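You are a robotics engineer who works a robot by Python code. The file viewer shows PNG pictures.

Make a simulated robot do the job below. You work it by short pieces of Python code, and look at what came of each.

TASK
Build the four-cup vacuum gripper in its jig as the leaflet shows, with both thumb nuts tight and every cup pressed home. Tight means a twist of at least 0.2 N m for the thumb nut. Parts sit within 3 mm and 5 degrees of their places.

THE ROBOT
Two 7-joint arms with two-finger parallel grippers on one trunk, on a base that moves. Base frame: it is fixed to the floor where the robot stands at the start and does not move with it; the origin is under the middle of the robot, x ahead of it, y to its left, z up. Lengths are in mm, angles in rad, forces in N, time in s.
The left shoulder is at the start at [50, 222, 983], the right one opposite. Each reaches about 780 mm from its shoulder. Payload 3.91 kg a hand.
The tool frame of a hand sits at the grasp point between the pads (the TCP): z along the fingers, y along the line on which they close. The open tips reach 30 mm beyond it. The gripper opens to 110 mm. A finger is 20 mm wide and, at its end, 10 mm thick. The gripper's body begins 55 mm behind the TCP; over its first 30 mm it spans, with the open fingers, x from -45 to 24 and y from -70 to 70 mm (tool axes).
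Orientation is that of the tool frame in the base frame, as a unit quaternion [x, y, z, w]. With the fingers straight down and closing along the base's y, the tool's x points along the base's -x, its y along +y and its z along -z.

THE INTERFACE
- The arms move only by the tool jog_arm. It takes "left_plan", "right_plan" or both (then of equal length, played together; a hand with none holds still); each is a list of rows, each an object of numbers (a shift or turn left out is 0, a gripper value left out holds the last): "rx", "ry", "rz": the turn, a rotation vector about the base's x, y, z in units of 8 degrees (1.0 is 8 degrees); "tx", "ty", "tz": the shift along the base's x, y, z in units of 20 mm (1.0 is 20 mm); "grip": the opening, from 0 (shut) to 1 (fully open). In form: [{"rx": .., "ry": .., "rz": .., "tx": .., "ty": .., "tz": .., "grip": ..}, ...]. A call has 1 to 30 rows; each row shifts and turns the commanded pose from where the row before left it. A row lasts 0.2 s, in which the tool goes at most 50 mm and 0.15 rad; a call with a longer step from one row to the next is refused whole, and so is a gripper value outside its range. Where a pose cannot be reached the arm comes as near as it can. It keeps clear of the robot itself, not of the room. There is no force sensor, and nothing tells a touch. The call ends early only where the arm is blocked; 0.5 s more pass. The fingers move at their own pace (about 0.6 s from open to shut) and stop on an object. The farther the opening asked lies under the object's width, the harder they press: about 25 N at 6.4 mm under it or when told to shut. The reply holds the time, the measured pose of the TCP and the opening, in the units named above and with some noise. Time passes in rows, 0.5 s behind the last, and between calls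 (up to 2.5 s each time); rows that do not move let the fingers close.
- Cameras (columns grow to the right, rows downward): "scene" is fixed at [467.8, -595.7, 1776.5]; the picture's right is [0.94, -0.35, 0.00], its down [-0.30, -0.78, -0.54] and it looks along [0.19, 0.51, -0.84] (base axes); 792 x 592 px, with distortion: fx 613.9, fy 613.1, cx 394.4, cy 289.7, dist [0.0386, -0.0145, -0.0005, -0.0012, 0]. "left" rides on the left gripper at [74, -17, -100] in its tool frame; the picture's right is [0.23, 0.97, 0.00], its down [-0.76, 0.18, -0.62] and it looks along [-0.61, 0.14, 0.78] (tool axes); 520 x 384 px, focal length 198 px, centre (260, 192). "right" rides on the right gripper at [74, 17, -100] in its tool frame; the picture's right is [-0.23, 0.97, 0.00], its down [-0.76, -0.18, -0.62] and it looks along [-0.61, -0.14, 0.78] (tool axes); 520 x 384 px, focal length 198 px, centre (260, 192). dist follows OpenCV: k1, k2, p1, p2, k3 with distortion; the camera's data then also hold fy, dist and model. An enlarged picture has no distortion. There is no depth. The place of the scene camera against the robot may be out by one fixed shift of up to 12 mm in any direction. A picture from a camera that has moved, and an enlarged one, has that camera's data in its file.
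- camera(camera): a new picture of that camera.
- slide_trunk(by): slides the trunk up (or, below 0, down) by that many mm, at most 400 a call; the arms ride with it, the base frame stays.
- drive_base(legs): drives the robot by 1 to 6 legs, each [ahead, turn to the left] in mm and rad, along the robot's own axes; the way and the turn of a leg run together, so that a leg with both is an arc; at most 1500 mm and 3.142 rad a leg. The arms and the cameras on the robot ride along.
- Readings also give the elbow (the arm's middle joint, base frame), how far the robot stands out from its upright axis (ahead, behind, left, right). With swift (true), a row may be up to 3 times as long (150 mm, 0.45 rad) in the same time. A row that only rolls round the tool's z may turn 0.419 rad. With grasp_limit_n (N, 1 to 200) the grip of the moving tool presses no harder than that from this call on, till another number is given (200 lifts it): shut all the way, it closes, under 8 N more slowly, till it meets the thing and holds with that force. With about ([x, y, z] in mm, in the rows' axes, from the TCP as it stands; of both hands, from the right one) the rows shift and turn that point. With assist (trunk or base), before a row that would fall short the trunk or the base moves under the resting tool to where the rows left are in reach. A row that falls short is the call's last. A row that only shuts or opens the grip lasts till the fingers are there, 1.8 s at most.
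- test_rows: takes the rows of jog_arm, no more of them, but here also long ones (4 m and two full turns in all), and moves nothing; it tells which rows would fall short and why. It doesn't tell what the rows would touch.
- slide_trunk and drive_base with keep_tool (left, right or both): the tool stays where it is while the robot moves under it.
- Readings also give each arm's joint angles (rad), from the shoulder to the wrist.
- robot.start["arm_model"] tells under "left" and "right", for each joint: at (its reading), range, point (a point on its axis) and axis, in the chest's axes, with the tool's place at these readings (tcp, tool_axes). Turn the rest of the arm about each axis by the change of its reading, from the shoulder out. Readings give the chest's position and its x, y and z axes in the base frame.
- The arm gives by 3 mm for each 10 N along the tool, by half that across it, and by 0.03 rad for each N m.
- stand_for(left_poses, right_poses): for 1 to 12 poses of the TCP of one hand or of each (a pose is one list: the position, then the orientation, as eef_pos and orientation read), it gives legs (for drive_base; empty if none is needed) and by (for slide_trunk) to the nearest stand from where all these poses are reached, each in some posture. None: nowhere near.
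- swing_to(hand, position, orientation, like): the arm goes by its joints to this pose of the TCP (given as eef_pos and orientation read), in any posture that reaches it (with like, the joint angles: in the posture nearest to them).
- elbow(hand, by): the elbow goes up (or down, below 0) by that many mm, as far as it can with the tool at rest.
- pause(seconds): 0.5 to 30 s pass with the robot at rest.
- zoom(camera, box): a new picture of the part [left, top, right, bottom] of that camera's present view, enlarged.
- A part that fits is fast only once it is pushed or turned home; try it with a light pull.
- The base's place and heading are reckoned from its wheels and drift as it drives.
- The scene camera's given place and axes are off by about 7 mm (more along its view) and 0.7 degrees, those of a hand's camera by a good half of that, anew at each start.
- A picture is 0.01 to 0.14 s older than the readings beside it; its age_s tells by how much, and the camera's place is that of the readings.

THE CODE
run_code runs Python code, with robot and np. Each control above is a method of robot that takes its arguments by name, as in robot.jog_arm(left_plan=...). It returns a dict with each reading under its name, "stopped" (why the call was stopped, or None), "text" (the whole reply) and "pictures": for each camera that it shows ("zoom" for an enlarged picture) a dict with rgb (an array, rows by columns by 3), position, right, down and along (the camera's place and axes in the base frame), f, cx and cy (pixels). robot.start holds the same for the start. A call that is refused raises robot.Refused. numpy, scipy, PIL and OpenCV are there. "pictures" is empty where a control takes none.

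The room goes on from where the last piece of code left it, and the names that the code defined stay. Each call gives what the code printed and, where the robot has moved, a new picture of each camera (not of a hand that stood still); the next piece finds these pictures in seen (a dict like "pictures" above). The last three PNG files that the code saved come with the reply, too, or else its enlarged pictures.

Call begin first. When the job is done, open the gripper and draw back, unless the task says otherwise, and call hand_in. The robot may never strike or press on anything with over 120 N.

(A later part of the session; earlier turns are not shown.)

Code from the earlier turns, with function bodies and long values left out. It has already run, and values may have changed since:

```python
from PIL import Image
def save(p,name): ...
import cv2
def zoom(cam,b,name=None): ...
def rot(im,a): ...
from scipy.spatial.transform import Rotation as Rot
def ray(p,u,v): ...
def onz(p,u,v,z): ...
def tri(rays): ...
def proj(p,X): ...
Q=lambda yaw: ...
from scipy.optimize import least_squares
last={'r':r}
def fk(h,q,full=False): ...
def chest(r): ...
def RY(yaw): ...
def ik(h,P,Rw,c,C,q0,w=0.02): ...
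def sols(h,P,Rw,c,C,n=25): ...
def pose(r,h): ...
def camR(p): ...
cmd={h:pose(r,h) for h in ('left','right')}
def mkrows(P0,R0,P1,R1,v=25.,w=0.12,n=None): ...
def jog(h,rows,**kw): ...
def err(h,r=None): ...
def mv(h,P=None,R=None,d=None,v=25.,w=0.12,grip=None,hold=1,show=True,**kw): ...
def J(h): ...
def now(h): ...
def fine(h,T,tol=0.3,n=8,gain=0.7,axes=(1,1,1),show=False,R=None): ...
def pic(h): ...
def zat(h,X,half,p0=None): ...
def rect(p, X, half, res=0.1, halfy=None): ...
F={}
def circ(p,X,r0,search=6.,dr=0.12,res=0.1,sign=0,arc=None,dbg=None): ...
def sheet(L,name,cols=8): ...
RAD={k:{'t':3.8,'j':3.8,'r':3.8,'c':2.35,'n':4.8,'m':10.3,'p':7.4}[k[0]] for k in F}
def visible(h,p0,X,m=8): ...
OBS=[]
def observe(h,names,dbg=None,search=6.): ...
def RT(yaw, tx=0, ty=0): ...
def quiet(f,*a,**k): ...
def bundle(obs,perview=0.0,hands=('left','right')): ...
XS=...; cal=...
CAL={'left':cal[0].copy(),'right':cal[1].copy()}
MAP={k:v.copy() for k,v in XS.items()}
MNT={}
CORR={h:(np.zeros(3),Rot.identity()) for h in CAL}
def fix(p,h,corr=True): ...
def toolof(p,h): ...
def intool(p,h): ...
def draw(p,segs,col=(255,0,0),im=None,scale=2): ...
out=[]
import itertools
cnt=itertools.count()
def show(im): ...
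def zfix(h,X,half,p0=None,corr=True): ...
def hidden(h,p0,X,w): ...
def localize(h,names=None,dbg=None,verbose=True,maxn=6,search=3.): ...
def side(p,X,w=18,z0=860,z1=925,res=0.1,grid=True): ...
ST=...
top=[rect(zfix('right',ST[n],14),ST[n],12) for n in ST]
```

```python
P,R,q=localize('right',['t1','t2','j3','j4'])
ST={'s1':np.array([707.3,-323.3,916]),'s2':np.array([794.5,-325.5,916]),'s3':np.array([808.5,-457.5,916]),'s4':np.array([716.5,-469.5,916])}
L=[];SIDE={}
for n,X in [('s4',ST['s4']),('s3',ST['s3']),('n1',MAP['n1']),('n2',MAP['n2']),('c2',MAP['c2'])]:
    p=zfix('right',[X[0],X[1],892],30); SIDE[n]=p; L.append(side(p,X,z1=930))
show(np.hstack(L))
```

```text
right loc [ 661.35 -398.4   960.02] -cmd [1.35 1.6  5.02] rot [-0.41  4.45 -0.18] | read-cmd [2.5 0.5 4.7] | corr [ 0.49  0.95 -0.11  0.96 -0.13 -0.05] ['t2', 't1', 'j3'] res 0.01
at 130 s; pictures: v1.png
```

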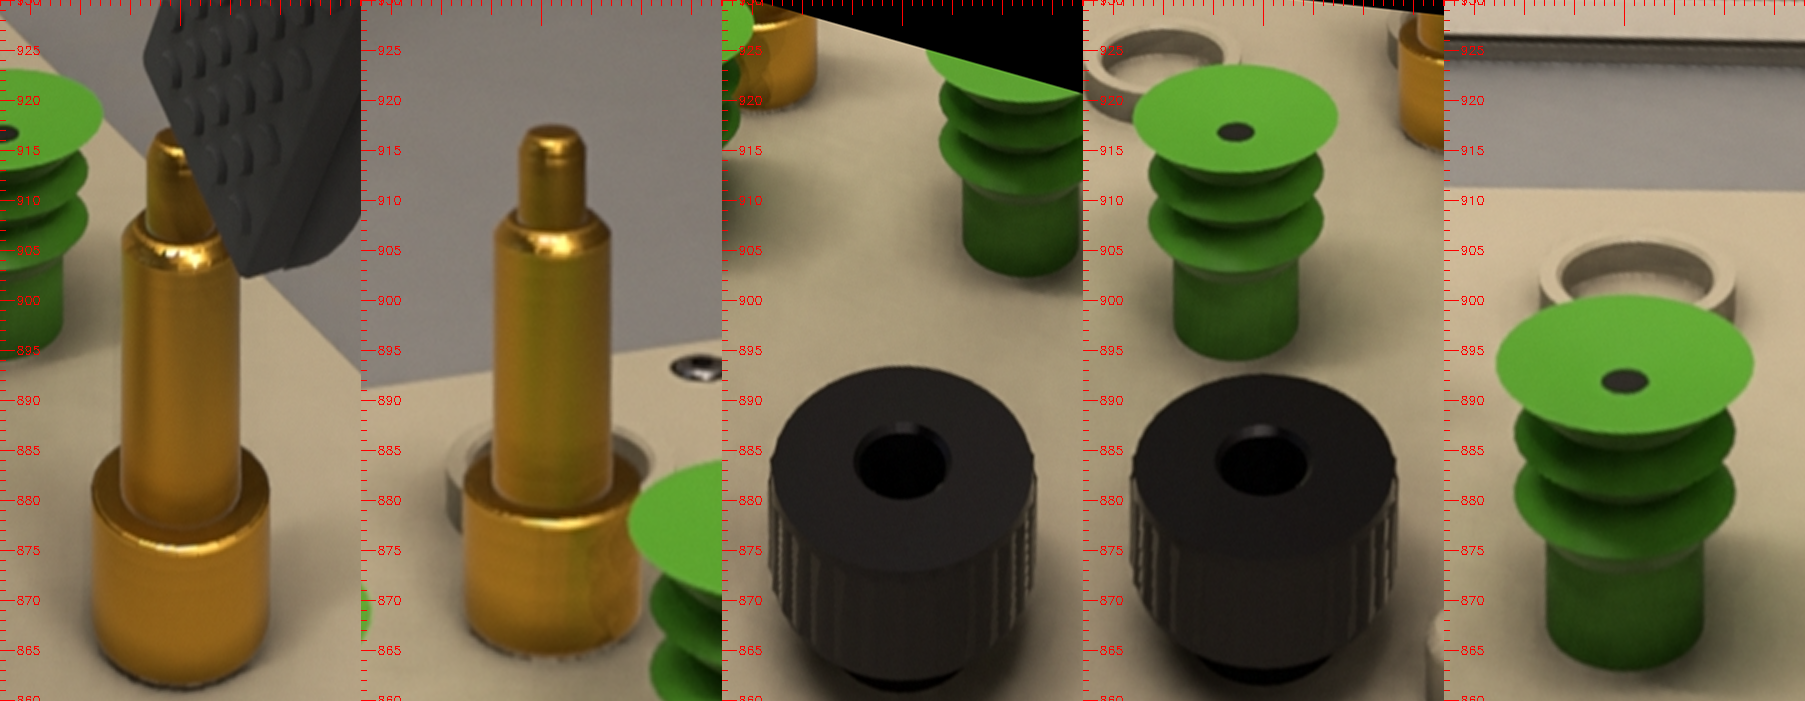

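```python
cmd['right']=(P,R)
mv('right',[700,-380,1010],RY(4)); localize('right')
JC=(MAP['j1']+MAP['j2']+MAP['j3']+MAP['j4'])/4
dv=(MAP['j1']+MAP['j2']-MAP['j3']-MAP['j4']); JY=np.degrees(np.arctan2(dv[1],dv[0]))-90
print('jig centre',JC,'yaw',JY)
def jig(x,y,z,C=None,yaw=None):
    C=JC if C is None else C; a=np.radians(JY if yaw is None else yaw)
    return np.array([C[0]+x*np.cos(a)-y*np.sin(a),C[1]+x*np.sin(a)+y*np.cos(a),z])
def tojig(X,C=None,yaw=None):
    C=JC if C is None else C; a=np.radians(JY if yaw is None else yaw); d=np.array(X[:2])-C[:2]
    return np.array([d[0]*np.cos(a)+d[1]*np.sin(a),-d[0]*np.sin(a)+d[1]*np.cos(a),X[2]])
def rectj(p,x0,x1,y0,y1,z,res=0.1,C=None,yaw=None,grid=True):
    gx=np.arange(x1,x0-1e-9,-res); gy=np.arange(y1,y0-1e-9,-res); XX,YY=np.meshgrid(gx,gy,indexing='ij')
    Pw=np.moveaxis(jig(XX,YY,np.full_like(XX,z),C,yaw),0,-1); uv=proj(p,Pw).astype(np.float32)-0.5
    im=np.ascontiguousarray(cv2.remap(p['rgb'],uv[...,0],uv[...,1],cv2.INTER_CUBIC))
    if grid:
        for x in range(int(np.ceil(x0)),int(np.floor(x1))+1):
            r_=int(round((x1-x)/res)); cv2.line(im,(0,r_),(14 if x%5==0 else 5,r_),(255,0,0),1)
            if x%5==0: cv2.putText(im,str(x),(16,r_+4),0,0.4,(255,0,0),1)
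        for y in range(int(np.ceil(y0)),int(np.floor(y1))+1):
            c_=int(round((y1-y)/res)); cv2.line(im,(c_,0),(c_,14 if y%5==0 else 5),(255,0,0),1)
            if y%5==0: cv2.putText(im,str(y),(c_-12,26),0,0.4,(255,0,0),1)
    return im
JV=[]
for Pp in (jig(74,-125,990),jig(20,-60,990),jig(74,95,990),jig(20,40,990)):
    mv('right',Pp,RY(4)); localize('right',['j1','j2','j3','j4','t2'])
    y=-112 if Pp[1]<JC[1] else 112
    JV.append(zfix('right',jig(0,y,890),32))
mv('right',[700,-380,1010],RY(4))
show(np.hstack([rectj(p,-30,30,-140,-85,895) for p in JV[:2]])); show(np.hstack([rectj(p,-30,30,85,140,895) for p in JV[2:]]))
```

```text
right at [ 701.9 -382.5 1010.1] err [ 1.9 -2.5  0.1] [0.34 0.13 0.13] grip 109.8 t 131.8
right loc [ 700.64 -380.49 1009.1 ] -cmd [ 0.64 -0.49 -0.9 ] rot [ 0.25 -0.03  0.07] | read-cmd [ 1.9 -2.5  0.1] | corr [ 1.05  1.24 -1.67 -0.16 -0.16  0.79] ['t2', 't1', 'c2', 'c1', 'j3', 'c3'] res 0.03
jig centre [704.16 -78.54 870.24] yaw 3.920478893002567
right at [ 788.9 -199.1  991.7] err [ 2.37 -0.91  1.7 ] [0.34 0.01 0.01] grip 109.8 t 134.1
right loc [ 786.89 -198.59  991.4 ] -cmd [ 0.36 -0.39  1.4 ] rot [ 0.29 -0.13  0.04] | read-cmd [ 2.37 -0.91  1.7 ] | corr [ 0.13 -1.    0.1  -0.5  -0.09 -0.08] ['j4'] res 0.01
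right at [ 728.7 -138.6  990.8] err [ 0.48 -1.56  0.8 ] [ 0.24 -0.22  0.01] grip 109.8 t 135.4
right loc [ 728.33 -137.84  990.66] -cmd [ 0.11 -0.8   0.66] rot [ 0.29 -0.22  0.08] | read-cmd [ 0.48 -1.56  0.8 ] | corr [ 0.69 -0.41 -0.45  0.07 -0.33 -0.6 ] ['j3', 'j4', 't2'] res 0.03
right at [771.2  19.6 991.5] err [-0.29 -1.69  1.5 ] [0.11 0.   0.13] grip 109.8 t 137.4
right loc [771.81  20.57 990.84] -cmd [ 0.32 -0.73  0.84] rot [ 0.17 -0.04  0.08] | read-cmd [-0.29 -1.69  1.5 ] | corr [-0.   -0.58  0.24 -0.79 -0.05  1.59] ['j2', 'j4'] res 0.01
right at [721.4 -39.  990.7] err [ 0.02 -1.73  0.7 ] [ 0.35 -0.22  0.01] grip 109.8 t 138.5
right loc [720.49 -38.24 990.98] -cmd [-0.89 -0.97  0.98] rot [ 0.45 -0.24  0.06] | read-cmd [ 0.02 -1.73  0.7 ] | corr [ 0.53  0.03 -0.33  2.12 -0.42  0.1 ] ['j1', 'j2', 'j3', 't2'] res 0.06
right at [ 700.9 -384.2 1009. ] err [ 0.9 -4.2 -1. ] [ 0.23 -0.11  0.13] grip 109.8 t 141.8
at 142 s; pictures: scene, right, v2.png, v3.png
```

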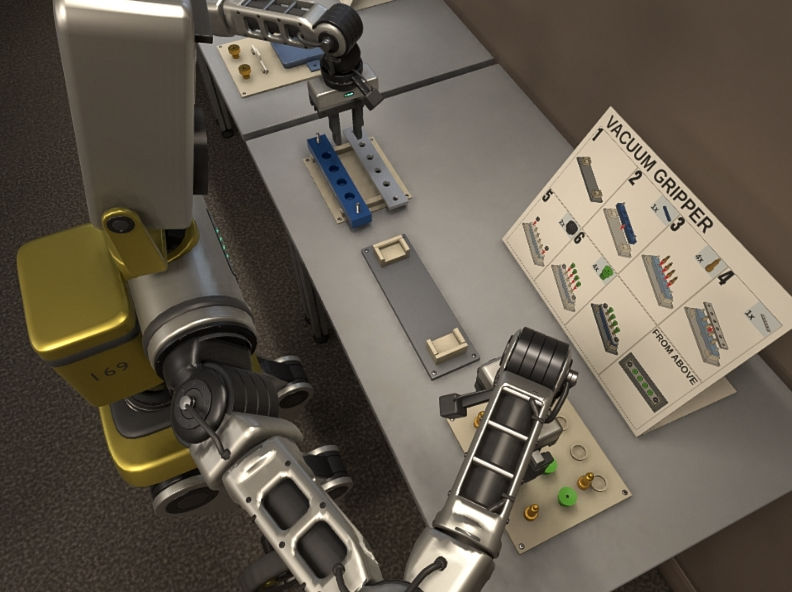

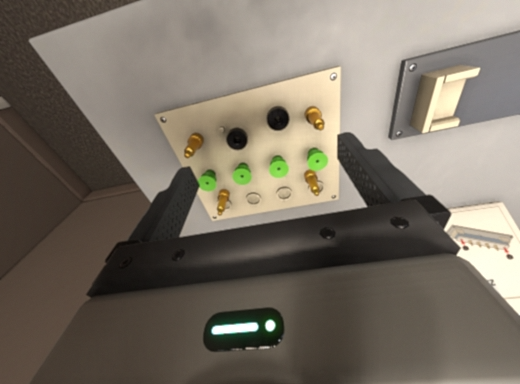

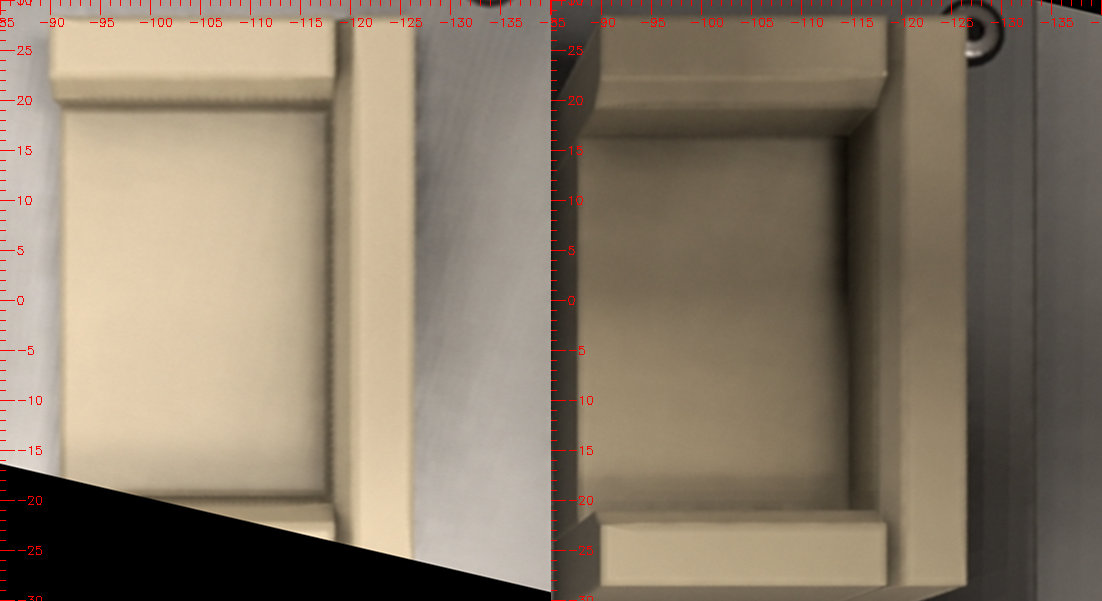

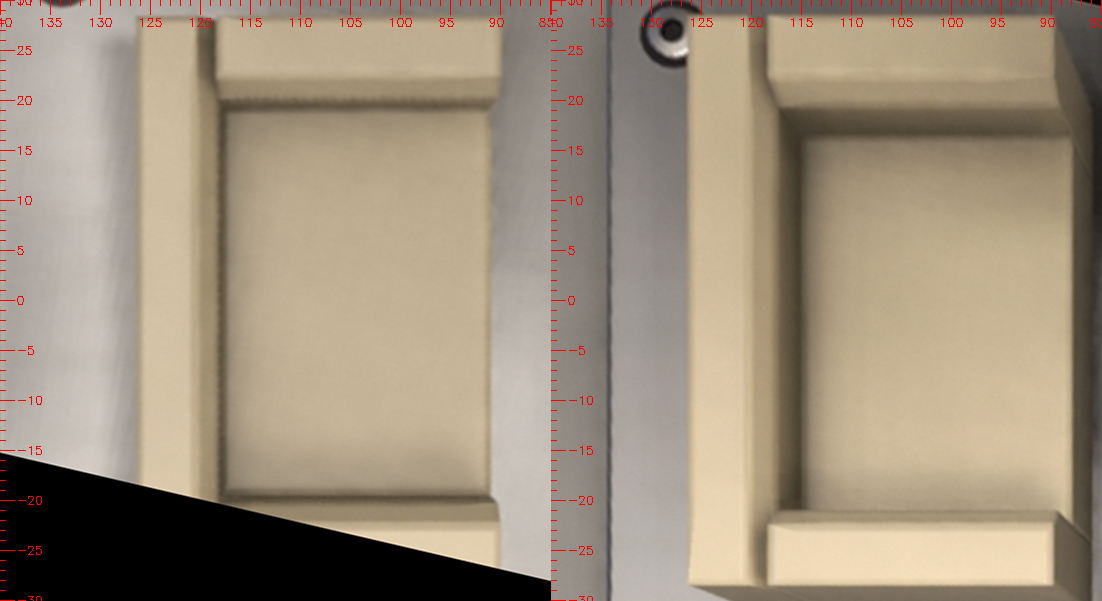

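```python
cmd['right']=(cmd['right'][0]+np.array([0,-0.7,0.3]),cmd['right'][1])
mv('right',[600,-480,1030],RY(4))
ps=pic('scene'); L=[];dbg=[]
ps0={k:v for k,v in ps.items()}
for n in ['j1','j3','j4','t2','t3','r1','r3','p6','p5','p4','m1','m2','c1','c2','c3','c4','t1']:
    p=zat('scene',MAP[n],25,ps0)
    X,rad,sc_,rms=circ(p,MAP[n],RAD[n],search=14,sign=1,dbg=dbg,dr=0.06)
    print(n,X-MAP[n],round(rad,2),round(sc_,2),round(rms,3)); L.append((n,X,rms,rad))
sheet(dbg,f'v{next(cnt)}.png',9)
SL=L
```

```text
right at [ 600.9 -482.6 1030.8] err [ 0.9 -2.6  0.8] [ 0.23 -0.11  0.13] grip 109.8 t 143.7
j1 [ 0.47 -4.01  0.  ] 3.76 0.64 0.032
j3 [ 2.5  -1.43  0.  ] 3.83 0.63 0.028
j4 [ 2.23 -1.1   0.  ] 3.8 0.65 0.029
t2 [ 3.15 -1.11  0.  ] 3.82 0.72 0.029
t3 [4.49 0.43 0.  ] 3.82 0.79 0.032
r1 [-0.96 -4.96  0.  ] 3.68 0.63 0.059
r3 [ 0.09 -5.15  0.  ] 3.69 0.74 0.041
p6 [-0.56 -4.6   0.  ] 5.6 0.38 0.104
p5 [-0.96 -5.27  0.  ] 7.42 0.38 0.136
p4 [-1.22 -5.92  0.  ] 7.44 0.35 0.136
m1 [-0.13 -5.35  0.  ] 10.4 0.31 0.087
m2 [-0.43 -6.    0.  ] 10.37 0.29 0.093
c1 [ 3.24 -0.38  0.  ] 2.38 0.64 0.026
c2 [ 3.62 -0.2   0.  ] 2.38 0.62 0.022
c3 [ 4.09 -0.02  0.  ] 2.41 0.55 0.024
c4 [4.57 0.13 0.  ] 2.4 0.55 0.026
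t1 [-10.19  -9.24   0.  ] 3.6 0.19 0.148
at 144 s; pictures: scene, right, v4.png
```

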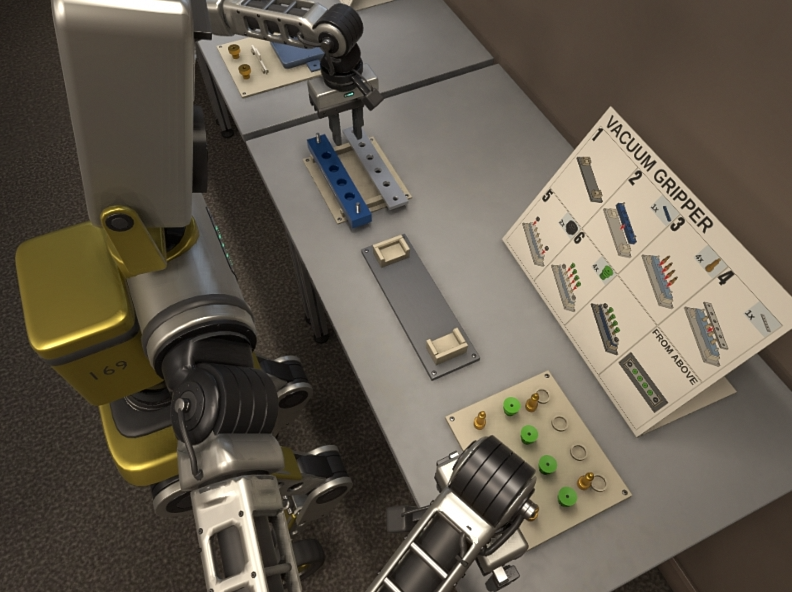

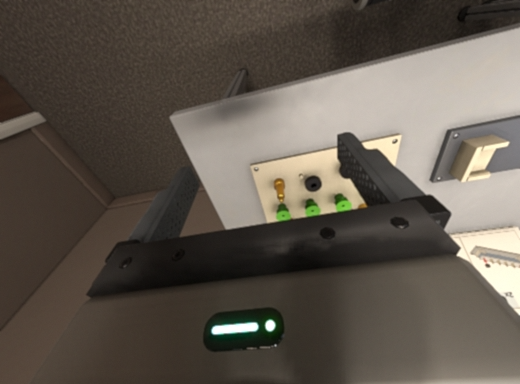

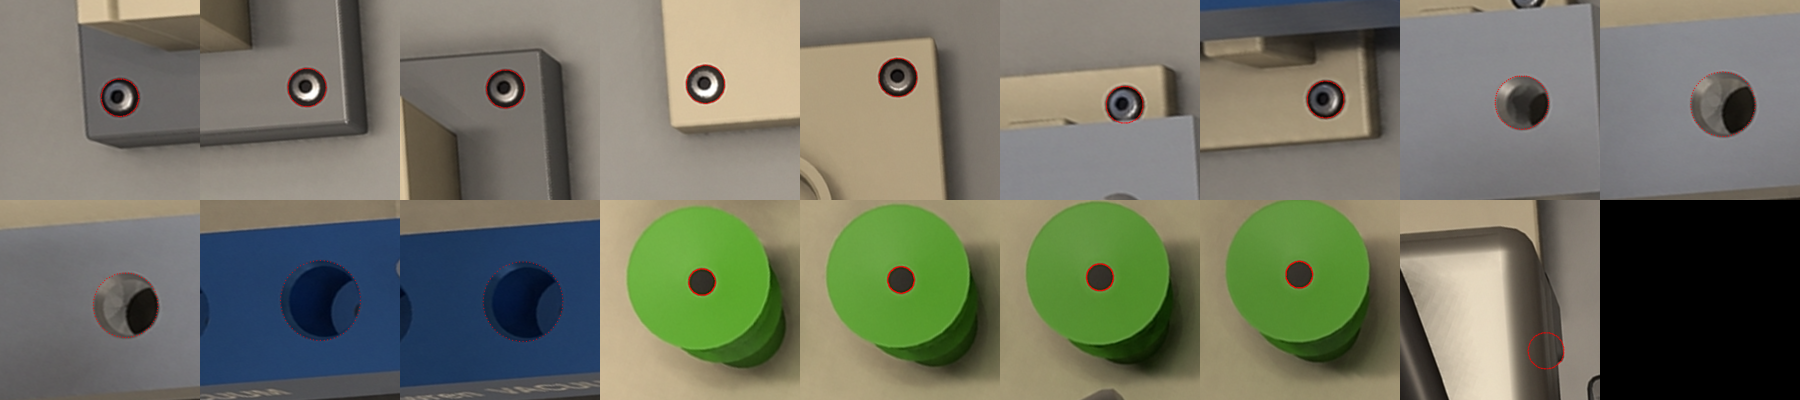

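```python
L=[(n,X) for n,X,rms,rad in SL if n!='t1']; o=np.array(ps0['position'])
def f(x):
    out=[x[:3]/15,x[3:]/20]
    for n,X in L:
        d=Rot.from_rotvec(x[3:]/1000).apply(X-o); oo=o+x[:3]
        out.append(((oo+d*(MAP[n][2]-oo[2])/d[2])-MAP[n])[:2]/0.1)
    return np.concatenate(out)
s=least_squares(f,np.zeros(6),loss='soft_l1'); print(s.x,(s.fun[6:]*0.1).reshape(-1,2).T)
CAL['scene']=np.zeros(7); CORR['scene']=(s.x[:3],Rot.from_rotvec(s.x[3:]/1000))
_fix=fix
def fix(p,h,corr=True): return _fix(p,h,True if h=='scene' else corr)
MC=(MAP['m2']+MAP['m3'])/2; d_=MAP['m3']-MAP['m1']; MY=np.degrees(np.arctan2(d_[1],d_[0]))-90; print(MC,MY)
p=zfix('scene',MC,125)
show(rectj(p,-30,110,-130,130,900,res=0.2,C=MC,yaw=MY))
mv('left',[MC[0],MC[1],980],RY(90+MY),grip=58,hold=3); localize('left')
```

```text
[-7.19 -6.67 -1.95  9.28 -2.31 -5.35] [[-0.17 -0.08 -0.08 -0.04 -0.03  0.01  0.01  0.04 -0.04  0.01  0.07  0.04  0.03 -0.01  0.04  0.1 ]
 [-0.03  0.03  0.08 -0.04  0.05 -0.04  0.12  0.1   0.04  0.   -0.08 -0.13 -0.02 -0.05 -0.03  0.01]]
[660.98 227.36 900.09] 3.9465525241260053
left at [660.7 230.1 982. ] err [-0.28  2.74  2.  ] [-0.08  0.08  0.19] grip 57.6 t 144.7
left loc [659.98 228.43 982.56] -cmd [-1.    1.07  2.56] rot [-0.02 -0.01  0.21] | read-cmd [-0.28  2.74  2.  ] | corr [ 0.87  0.83 -1.1   0.79 -0.87  1.27] ['m1', 'r3', 'p5', 'p4', 'm3', 'p3'] res 0.06
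at 145 s; pictures: scene, left, v5.png
```

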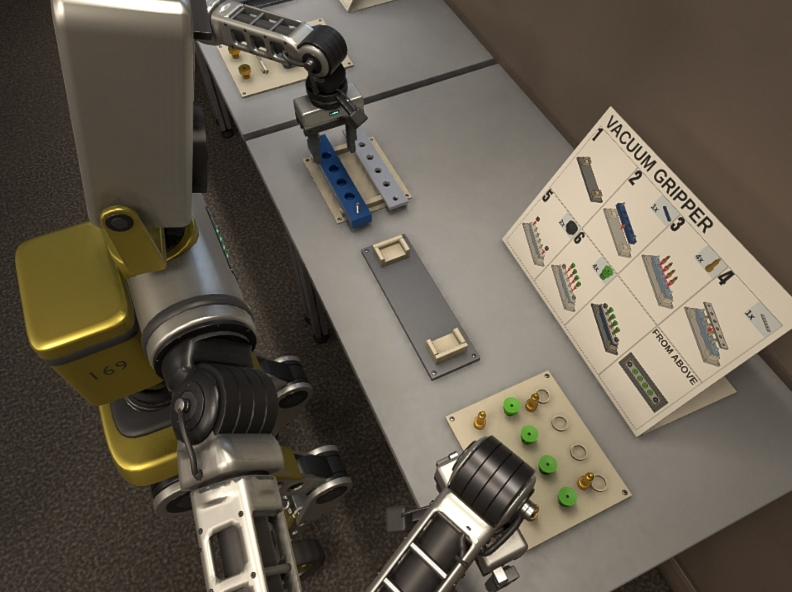

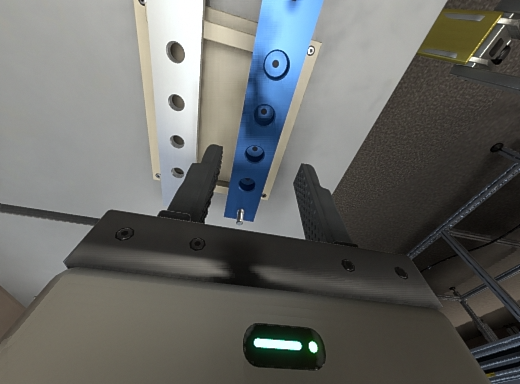

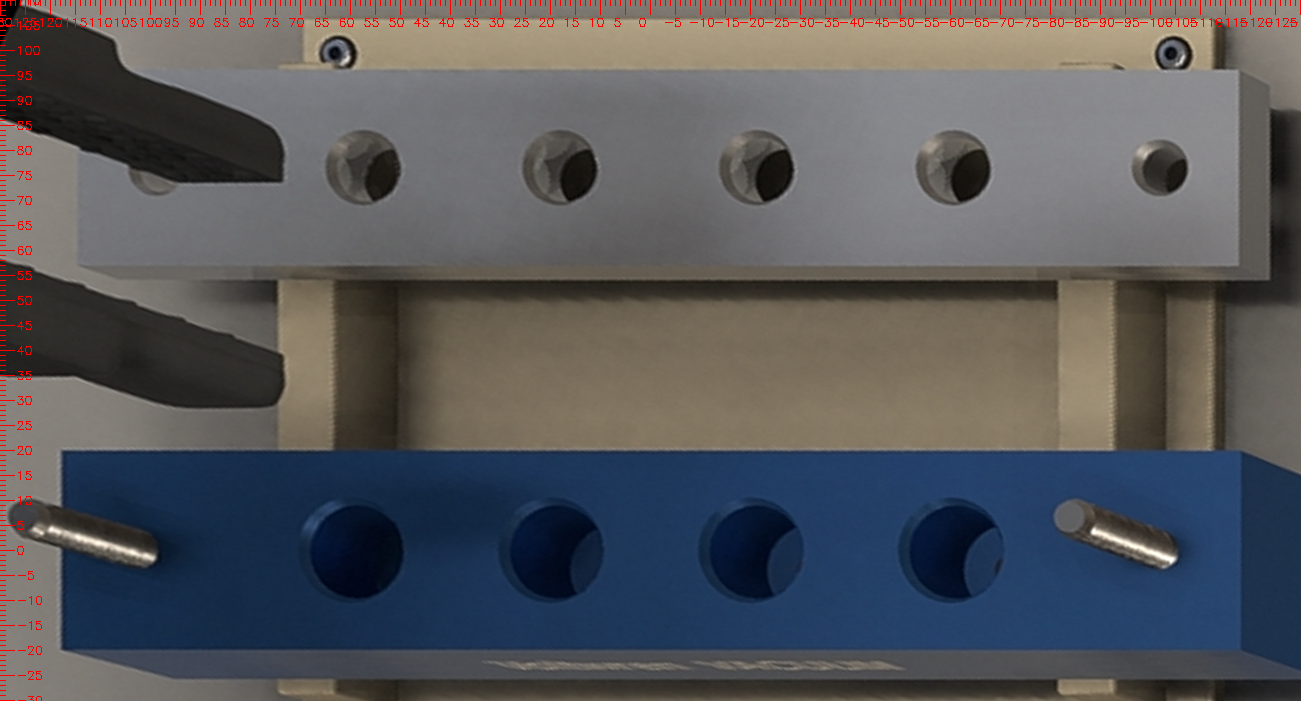

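```python
def sync(h,names=None,**k):
    P,R,q=localize(h,names,**k); cmd[h]=(P,R); return P,R,q
def servo(h,T,R,names=None,tol=0.45,n=4,v=10,rtol=0.15):
    T=np.array(T,float)
    for i in range(n):
        mv(h,T,R,v=v,hold=2,show=False); P,Rm,q=sync(h,names,verbose=False)
        e=P-T; er=np.degrees((Rm*R.inv()).as_rotvec())
        if np.abs(e).max()<tol and np.abs(er).max()<rtol: break
    print(h,'servo',P,'err',e,er,'n',i+1); return P,Rm,q
sync('left')
servo('left',[MC[0],MC[1],945],RY(90+MY))
servo('left',[MC[0],MC[1],911],RY(90+MY),v=8)
show(zoom('left',[130,20,390,212]))
```

```text
left loc [659.98 228.43 982.56] -cmd [-1.    1.07  2.56] rot [-0.02 -0.01  0.21] | read-cmd [-0.28  2.74  2.  ] | corr [ 0.88  0.83 -1.1   0.79 -0.86  1.27] ['m1', 'r3', 'p5', 'p4', 'm3', 'p3'] res 0.06
left servo [660.66 228.27 945.51] err [-0.32  0.91  0.51] [-0.12 -0.33 -0.25] n 4
left servo [660.85 227.44 911.15] err [-0.13  0.08  0.15] [-0.04 -0.16 -0.16] n 4
at 152 s; pictures: scene, left, v6.png
```

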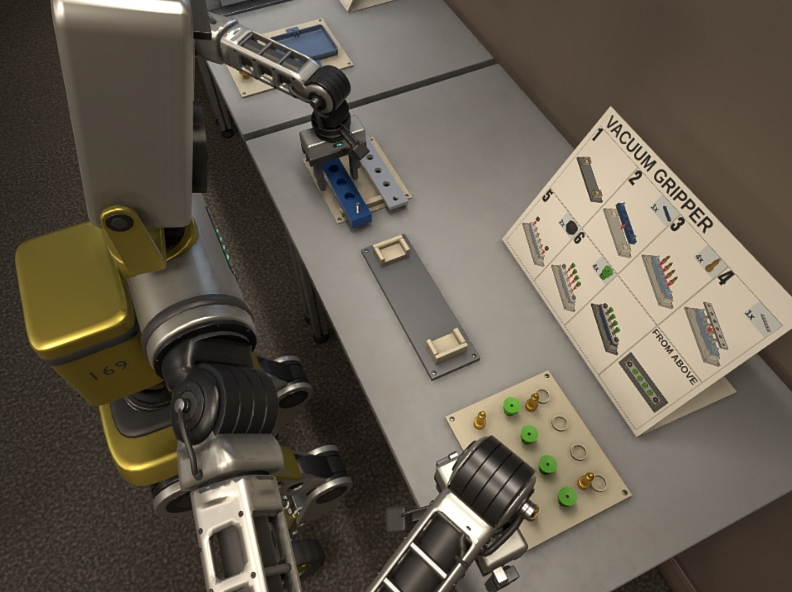

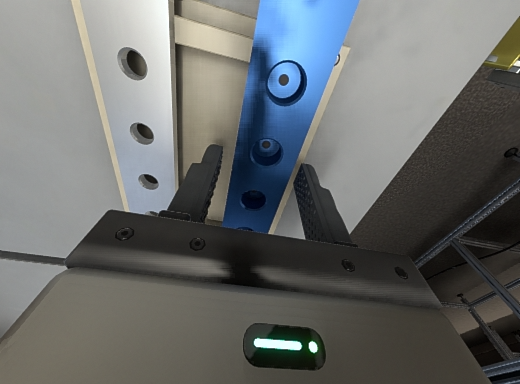

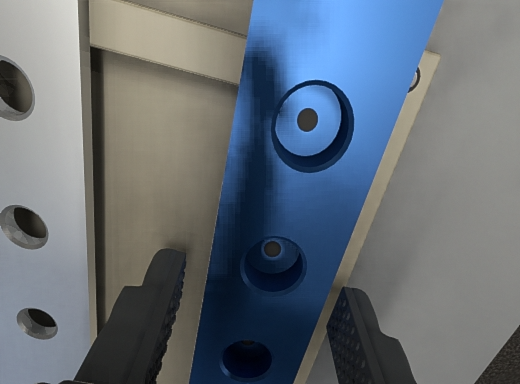

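```python
def grip(h,w,limit=None,hold=3):
    kw={} if limit is None else dict(grasp_limit_n=limit)
    r=jog(h,[dict(grip=float(w/110.))]+[dict(tx=0.)]*hold,**kw); print(h,'grip',r[h+'_grip_width'],'t',r['t']); return r
r=grip('left',0); print(r['text'])
PN=['p2','p3','p4','p5','p6','r1','r3','j1','j2']
localize('left',PN)
for n in ('m1','m2','m3'):
    print(n,circ(zfix('left',MAP[n],14),MAP[n],10.4,search=3,sign=1,dr=0.05),MAP[n])
mv('left',d=[0,0,8],v=3); localize('left',PN)
mv('left',d=[0,0,37],v=10); localize('left',PN)
for n in ('m1','m2','m3'): MAP.pop(n)
p=zfix('scene',MC+[0,0,40],125); show(p)
```

```text
left grip 40.2 t 152.9
t: 152.9
left_eef_pos: [662.6, 228.1, 910.5]
left_orientation: [0.731, -0.683, 0.001, 0.0]
left_grip_width: 40.2
left_joint angles: [1.569, 1.189, -1.696, 2.124, -1.639, 1.459, -0.634]
left_elbow: [462.8, 435.5, 1131.5]
right_eef_pos: [600.9, -482.5, 1030.8]
right_orientation: [-0.036, 0.999, 0.002, 0.001]
right_grip_width: 109.8
right_joint angles: [2.278, 1.834, -1.833, 2.182, 1.681, -2.014, 0.396]
right_elbow: [360.1, -580.9, 1094.1]
left joints allow a turn about the tool's z of: [2.269, -3.491]
trunk travel left (down, up): [-375.0, 107.0]
robot x, y, heading: [317.4, -67.8, 0.074]
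stands out: [421.0, 293.0, 555.0, 574.0]
chest position: [317.1, -68.0, 1136.1]
chest axes: [[0.9976, 0.0689, 0.0], [-0.0689, 0.9976, 0.0], [0.0, 0.0, 1.0]]
left loc [660.66 227.39 911.7 ] -cmd [-0.19 -0.05  0.55] rot [0.   0.05 0.02] | read-cmd [ 1.75  0.66 -0.65] | corr [ 0.32  0.2   0.2   0.09 -0.15  0.01] ['p5'] res 0.0
m1 (array([664.2, 167.5, 900. ]), np.float64(10.576518869055725), 0.6322169387187205, np.float64(0.025444279048633018)) [665.1  167.54 900.  ]
m2 (array([661.02, 206.77, 900.07]), np.float64(9.83312589634824), 0.2587261185580548, np.float64(0.13356476255299407)) [662.36 207.44 900.07]
m3 (array([658.72, 247.83, 900.11]), np.float64(10.387684017291157), 0.2112398809923776, np.float64(0.12512297628339286)) [659.6  247.28 900.11]
left at [661.8 227.9 918.2] err [ 0.95  0.46 -0.95] [-0.04  0.24  0.11] grip 40.2 t 154.2
left loc [660.45 227.43 918.76] -cmd [-0.4  -0.01 -0.39] rot [-0.12  0.27 -0.03] | read-cmd [ 0.95  0.46 -0.95] | corr [ 0.36 -0.67  0.13 -0.36 -0.16  0.22] ['p5', 'p4'] res 0.03
left at [659.7 228.3 956. ] err [-1.15  0.86 -0.15] [-0.04  0.24  0.11] grip 40.2 t 155.5
left loc [659.66 227.79 956.38] -cmd [-1.19  0.35  0.23] rot [-0.08  0.17  0.02] | read-cmd [-1.15  0.86 -0.15] | corr [-0.27  0.44 -0.16  0.07  0.15  0.35] ['p5', 'p4'] res 0.02
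at 156 s; pictures: scene, left, v7.png
```

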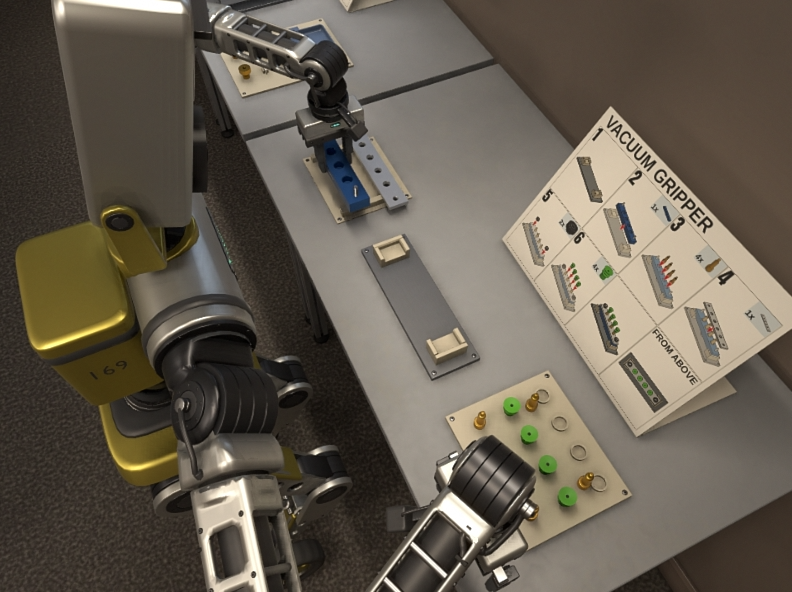

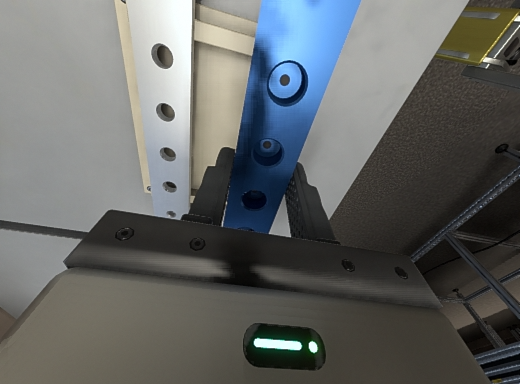

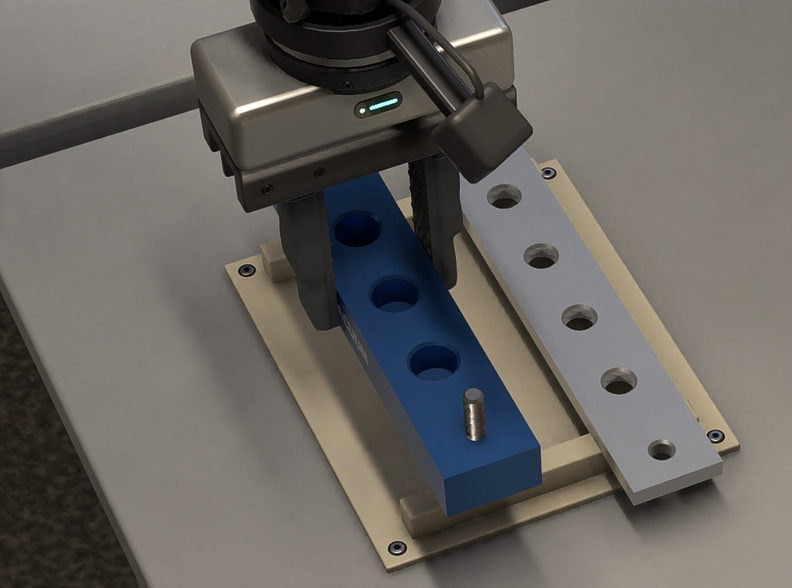

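```python
MNT['left']=(MNT['left'][0]+np.array([0,-0.75,0]),MNT['left'][1]); MNT['right']=(MNT['right'][0]+np.array([0,0.55,0]),MNT['right'][1])
sync('left',PN)
mv('left',[MC[0],MC[1],965],RY(90+JY),v=10)
mv('left',jig(0,0,965),RY(90+JY),v=20)
mv('left',jig(0,0,938),v=8)
mv('right',jig(10,-225,1000),RY(4),grip=110)
sync('right',['j3','j4','t2','t1','c1','c2','j1'])
localize('left',['j1','j2','r3','r1','p6'])
```

```text
left loc [658.91 227.74 956.38] -cmd [-1.94  0.3   0.23] rot [-0.08  0.17  0.02] | read-cmd [-1.15  0.86 -0.15] | corr [-0.27  0.44 -0.16  0.06  0.14  0.36] ['p5', 'p4'] res 0.02
left at [663.  228.6 965.6] err [2.02 1.24 0.6 ] [0.08 0.08 0.13] grip 40.2 t 156.4
left at [706.2 -79.1 964.5] err [ 2.04 -0.56 -0.5 ] [0.32 0.01 0.21] grip 0.0 t 160.2
left at [706.2 -78.6 937.8] err [ 2.04 -0.06 -0.2 ] [ 0.25 -0.07  0.21] grip 0.0 t 161.4
right at [ 730.7 -305.3  998.4] err [ 1.18 -2.97 -1.6 ] [ 0.12 -0.11  0.01] grip 109.8 t 163.7
right loc [ 730.61 -304.18  998.67] -cmd [ 1.09 -1.85 -1.33] rot [ 0.21 -0.12 -0.01] | read-cmd [ 1.18 -2.97 -1.6 ] | corr [ 0.24  0.96  1.08 -0.99  0.26  0.96] ['t2', 'j3', 'c1', 'j4', 'c2', 't1'] res 0.03
left loc [706.99 -77.98 937.72] -cmd [ 2.83  0.57 -0.28] rot [ 0.37 -0.08  0.23] | read-cmd [ 1.84 -0.16 -0.2 ] | corr [0. 0. 0. 0. 0. 0.] [] res None
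at 164 s; pictures: scene, right, left, 704_zoom.png, 705_zoom.png, 706_zoom.png
```

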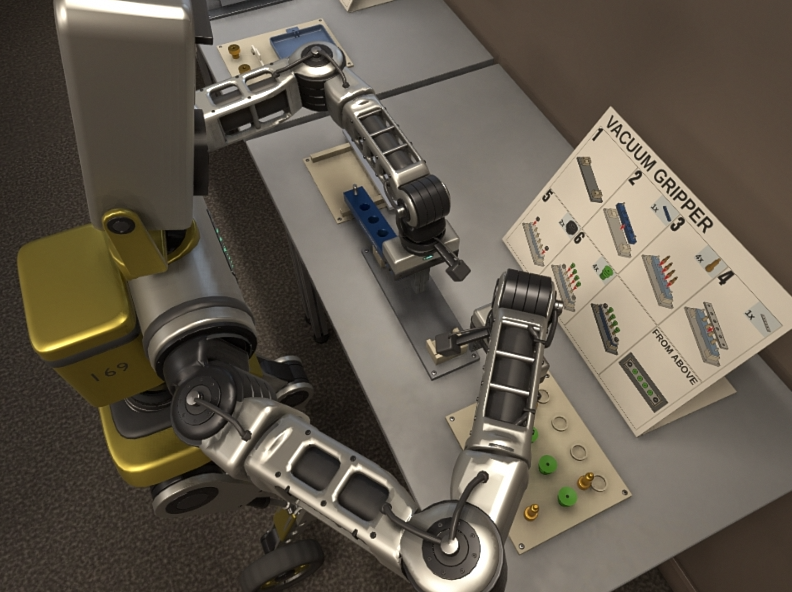

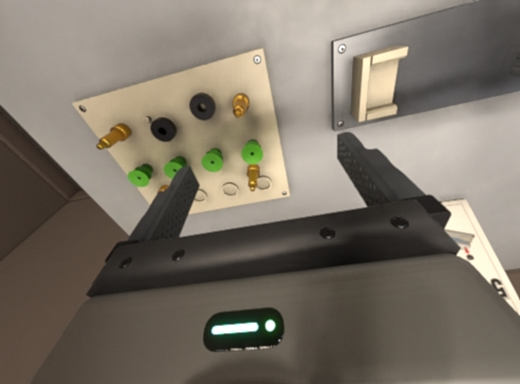

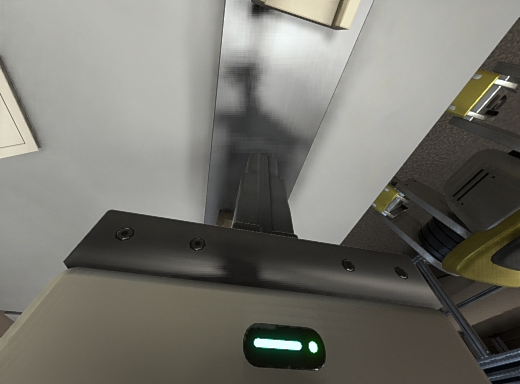

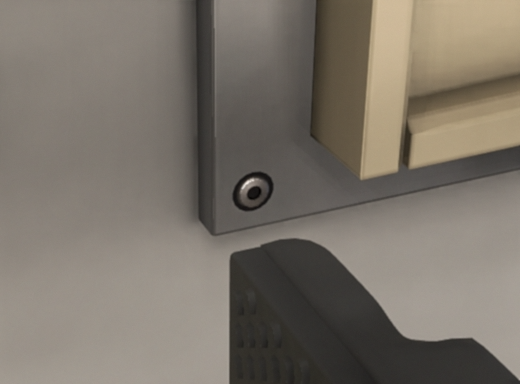

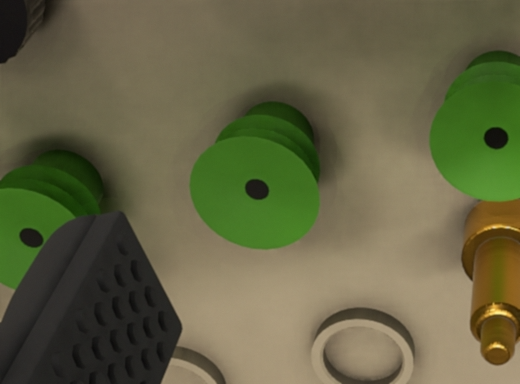

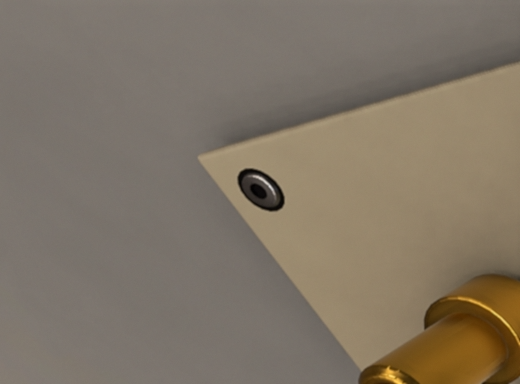

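```python
mv('left',d=[0,0,80],v=20)
mv('left',jig(0,90,1020),v=20,grip=110)
show(zoom('scene',[290,120,470,290]))
show(zoom('left',[130,0,390,230]))
```

```text
left at [ 706.1  -78.8 1016.8] err [ 1.94 -0.26 -1.2 ] [ 0.25 -0.07  0.21] grip 0.0 t 164.9
left at [ 700.4   12.3 1018.7] err [ 2.39  1.05 -1.3 ] [0.07 0.25 0.21] grip 110.1 t 166.5
at 167 s; pictures: scene, left, v8.png, v9.png
```

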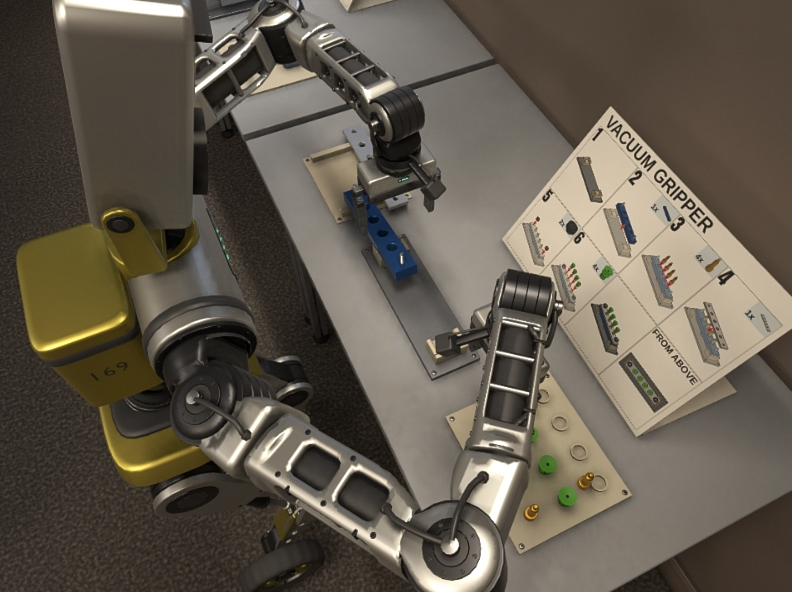

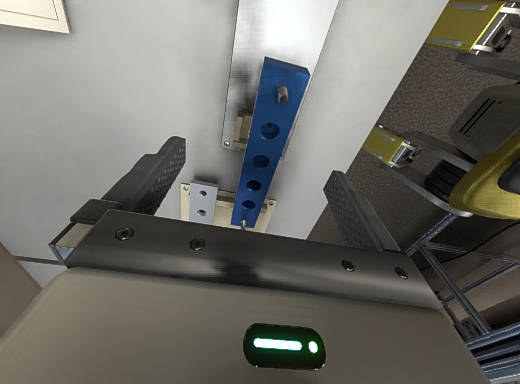

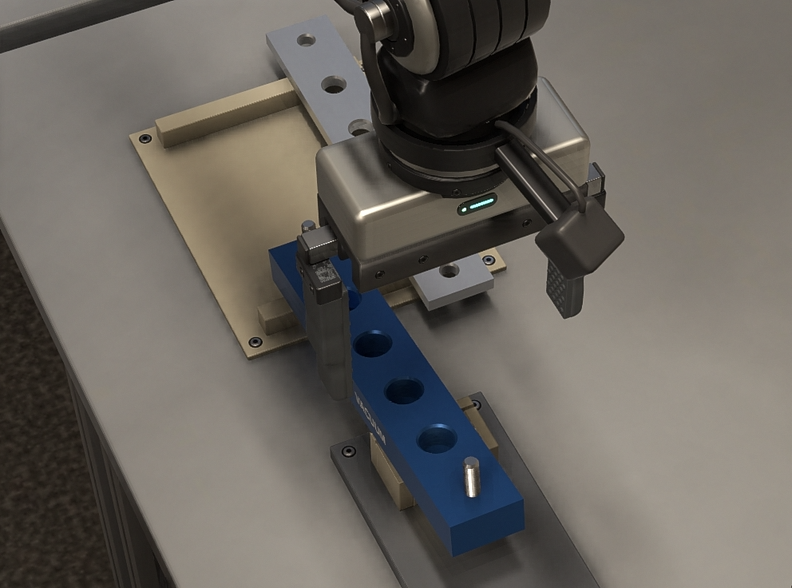

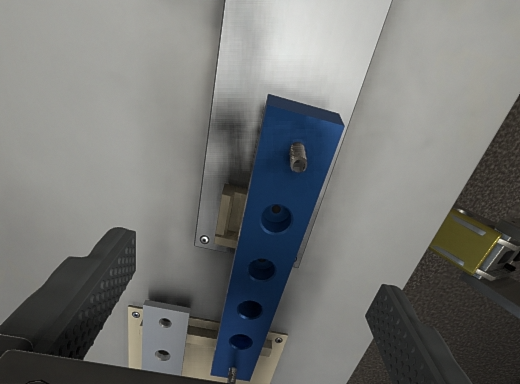

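```python
FIXN=['j1','j2','j3','j4','r1','r3','p6','p5','p4','p3','p2']
mv('right',[620,-420,1020],RY(4))
V=[]
for Pp,yw in (([680,120,1030],94),([700,210,1020],94),([640,85,1020],4)):
    mv('left',Pp,RY(yw),v=30); sync('left',FIXN)
    V.append(zfix('left',[685,80,905],125))
V.append(zfix('scene',[685,80,905],125))
show(np.hstack([cv2.resize(p['rgb'],None,fx=2,fy=2,interpolation=cv2.INTER_CUBIC) for p in V[:2]]))
show(cv2.resize(V[2]['rgb'],None,fx=2,fy=2,interpolation=cv2.INTER_CUBIC)); show(V[3])
```

```text
right at [ 619.5 -419.4 1022. ] err [-0.5  0.6  2. ] [ 0.24 -0.22  0.13] grip 109.8 t 168.5
left at [ 682.9  121.1 1028.5] err [ 2.9  1.1 -1.5] [0.16 0.01 0.13] grip 110.1 t 169.7
left loc [ 681.75  121.14 1028.97] -cmd [ 1.75  1.14 -1.03] rot [0.22 0.18 0.08] | read-cmd [ 2.9  1.1 -1.5] | corr [-0.28  0.35 -0.66 -0.25 -0.98  1.29] ['j2', 'j1', 'p6', 'r3', 'r1', 'p5'] res 0.04
Traceback (most recent call last):
  File "code31", line 7, in <module>
    V.append(zfix('left',[685,80,905],125))
             ~~~~^^^^^^^^^^^^^^^^^^^^^^^^^
  File "code21", line 8, in zfix
    return fix(zat(h,X,half,p0),h,corr)
               ~~~^^^^^^^^^^^^^
  File "code16", line 13, in zat
    return zoom(h,[u-hw,v-hh,u+hw,v+hh])
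  File "code3", line 4, in zoom
    r=robot.zoom(camera=cam,box=[float(x) for x in b]); p=r['pictures']['zoom']
Refused: -97.22894209799313 is not a number from 0 to 520
at 170 s; pictures: scene, right, left, 720_zoom.png, 721_zoom.png, 722_zoom.png
```

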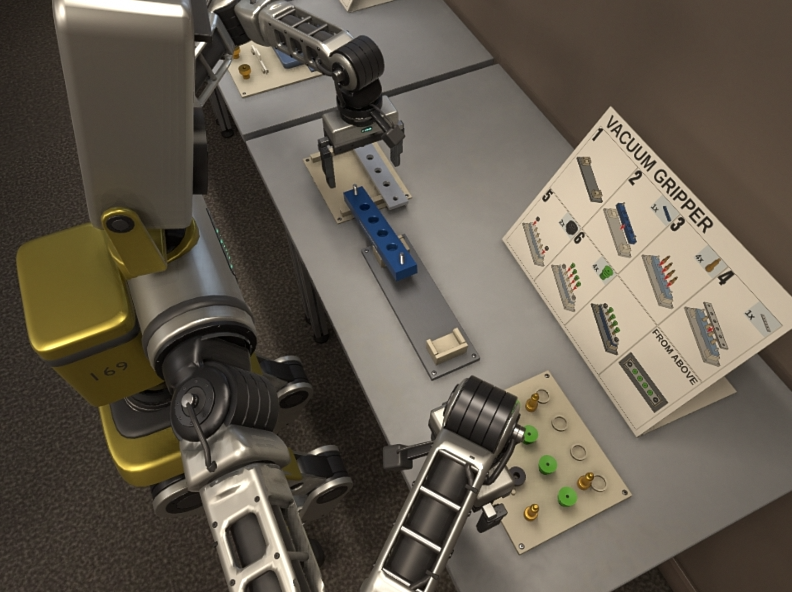

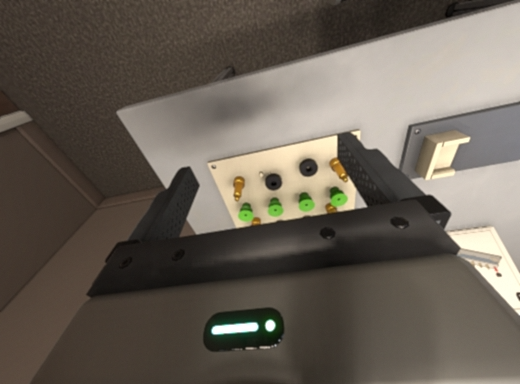

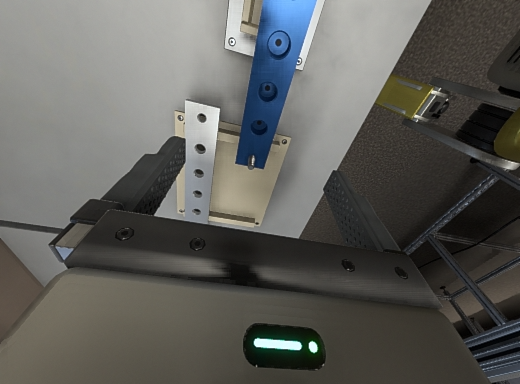

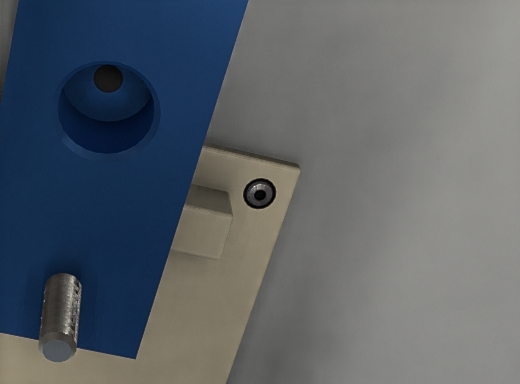

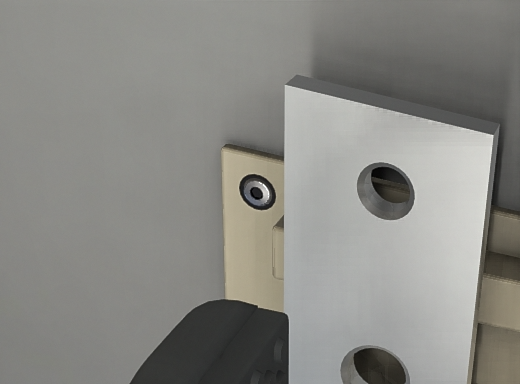

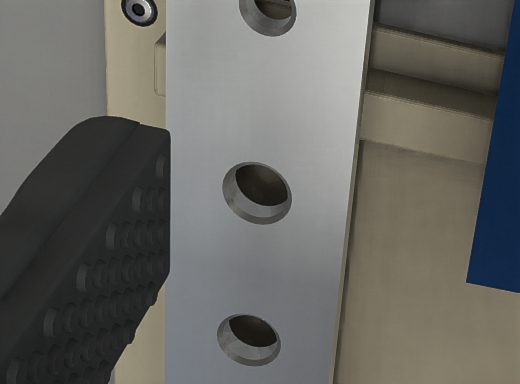

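```python
def zat(h,X,half,p0=None):
    p0=p0 or pic(h)
    W,H=p0['rgb'].shape[1],p0['rgb'].shape[0]
    hv=np.array(half,float)*np.ones(3)
    pts=proj(p0,np.array(X)+hv*np.array([[1,1,0],[1,-1,0],[-1,1,0],[-1,-1,0],[0,0,1],[0,0,-1]]))
    l,t=pts.min(0); rr,b=pts.max(0)
    hw=min(max((rr-l)/2,(b-t)/2*W/H,W/12),W/2-0.01); hh=hw*H/W
    u,v=(l+rr)/2,(t+b)/2
    u=np.clip(u,hw,W-hw); v=np.clip(v,hh,H-hh)
    return zoom(h,[max(0,u-hw),max(0,v-hh),min(W,u+hw),min(H,v+hh)])
def up(p,s=2): return cv2.resize(p['rgb'],None,fx=s,fy=s,interpolation=cv2.INTER_CUBIC)
V=[zfix('scene',[685,80,905],(30,125,20))]
mv('left',[680,50,1030],RY(94),v=30); sync('left',FIXN); V.append(zfix('left',[685,80,905],(30,125,20)))
mv('left',[640,80,1020],RY(4),v=30); sync('left',FIXN); V.append(zfix('left',[685,80,905],(30,125,20)))
show(V[0]);show(up(V[1]));show(up(V[2]))
```

```text
left at [ 679.8   49.8 1029.6] err [-0.2 -0.2 -0.4] [ 0.17 -0.32  0.13] grip 110.1 t 170.8
left loc [ 678.     49.81 1029.36] -cmd [-2.   -0.19 -0.64] rot [ 0.22 -0.28  0.14] | read-cmd [-0.2 -0.2 -0.4] | corr [-0.17  0.24 -0.79  0.29  0.3   0.57] ['j2', 'j1', 'r3'] res 0.05
left at [ 641.7   78.9 1020.8] err [ 1.7 -1.1  0.8] [-0.01  0.23 -0.1 ] grip 110.1 t 174.0
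left loc [ 641.28   79.8  1020.42] -cmd [ 1.28 -0.2   0.42] rot [ 0.12  0.28 -0.21] | read-cmd [ 1.7 -1.1  0.8] | corr [ 0.26 -0.11 -1.06 -0.74 -0.05  1.31] ['j1', 'r3'] res 0.03
at 174 s; pictures: scene, left, v10.png, v11.png, v12.png
```

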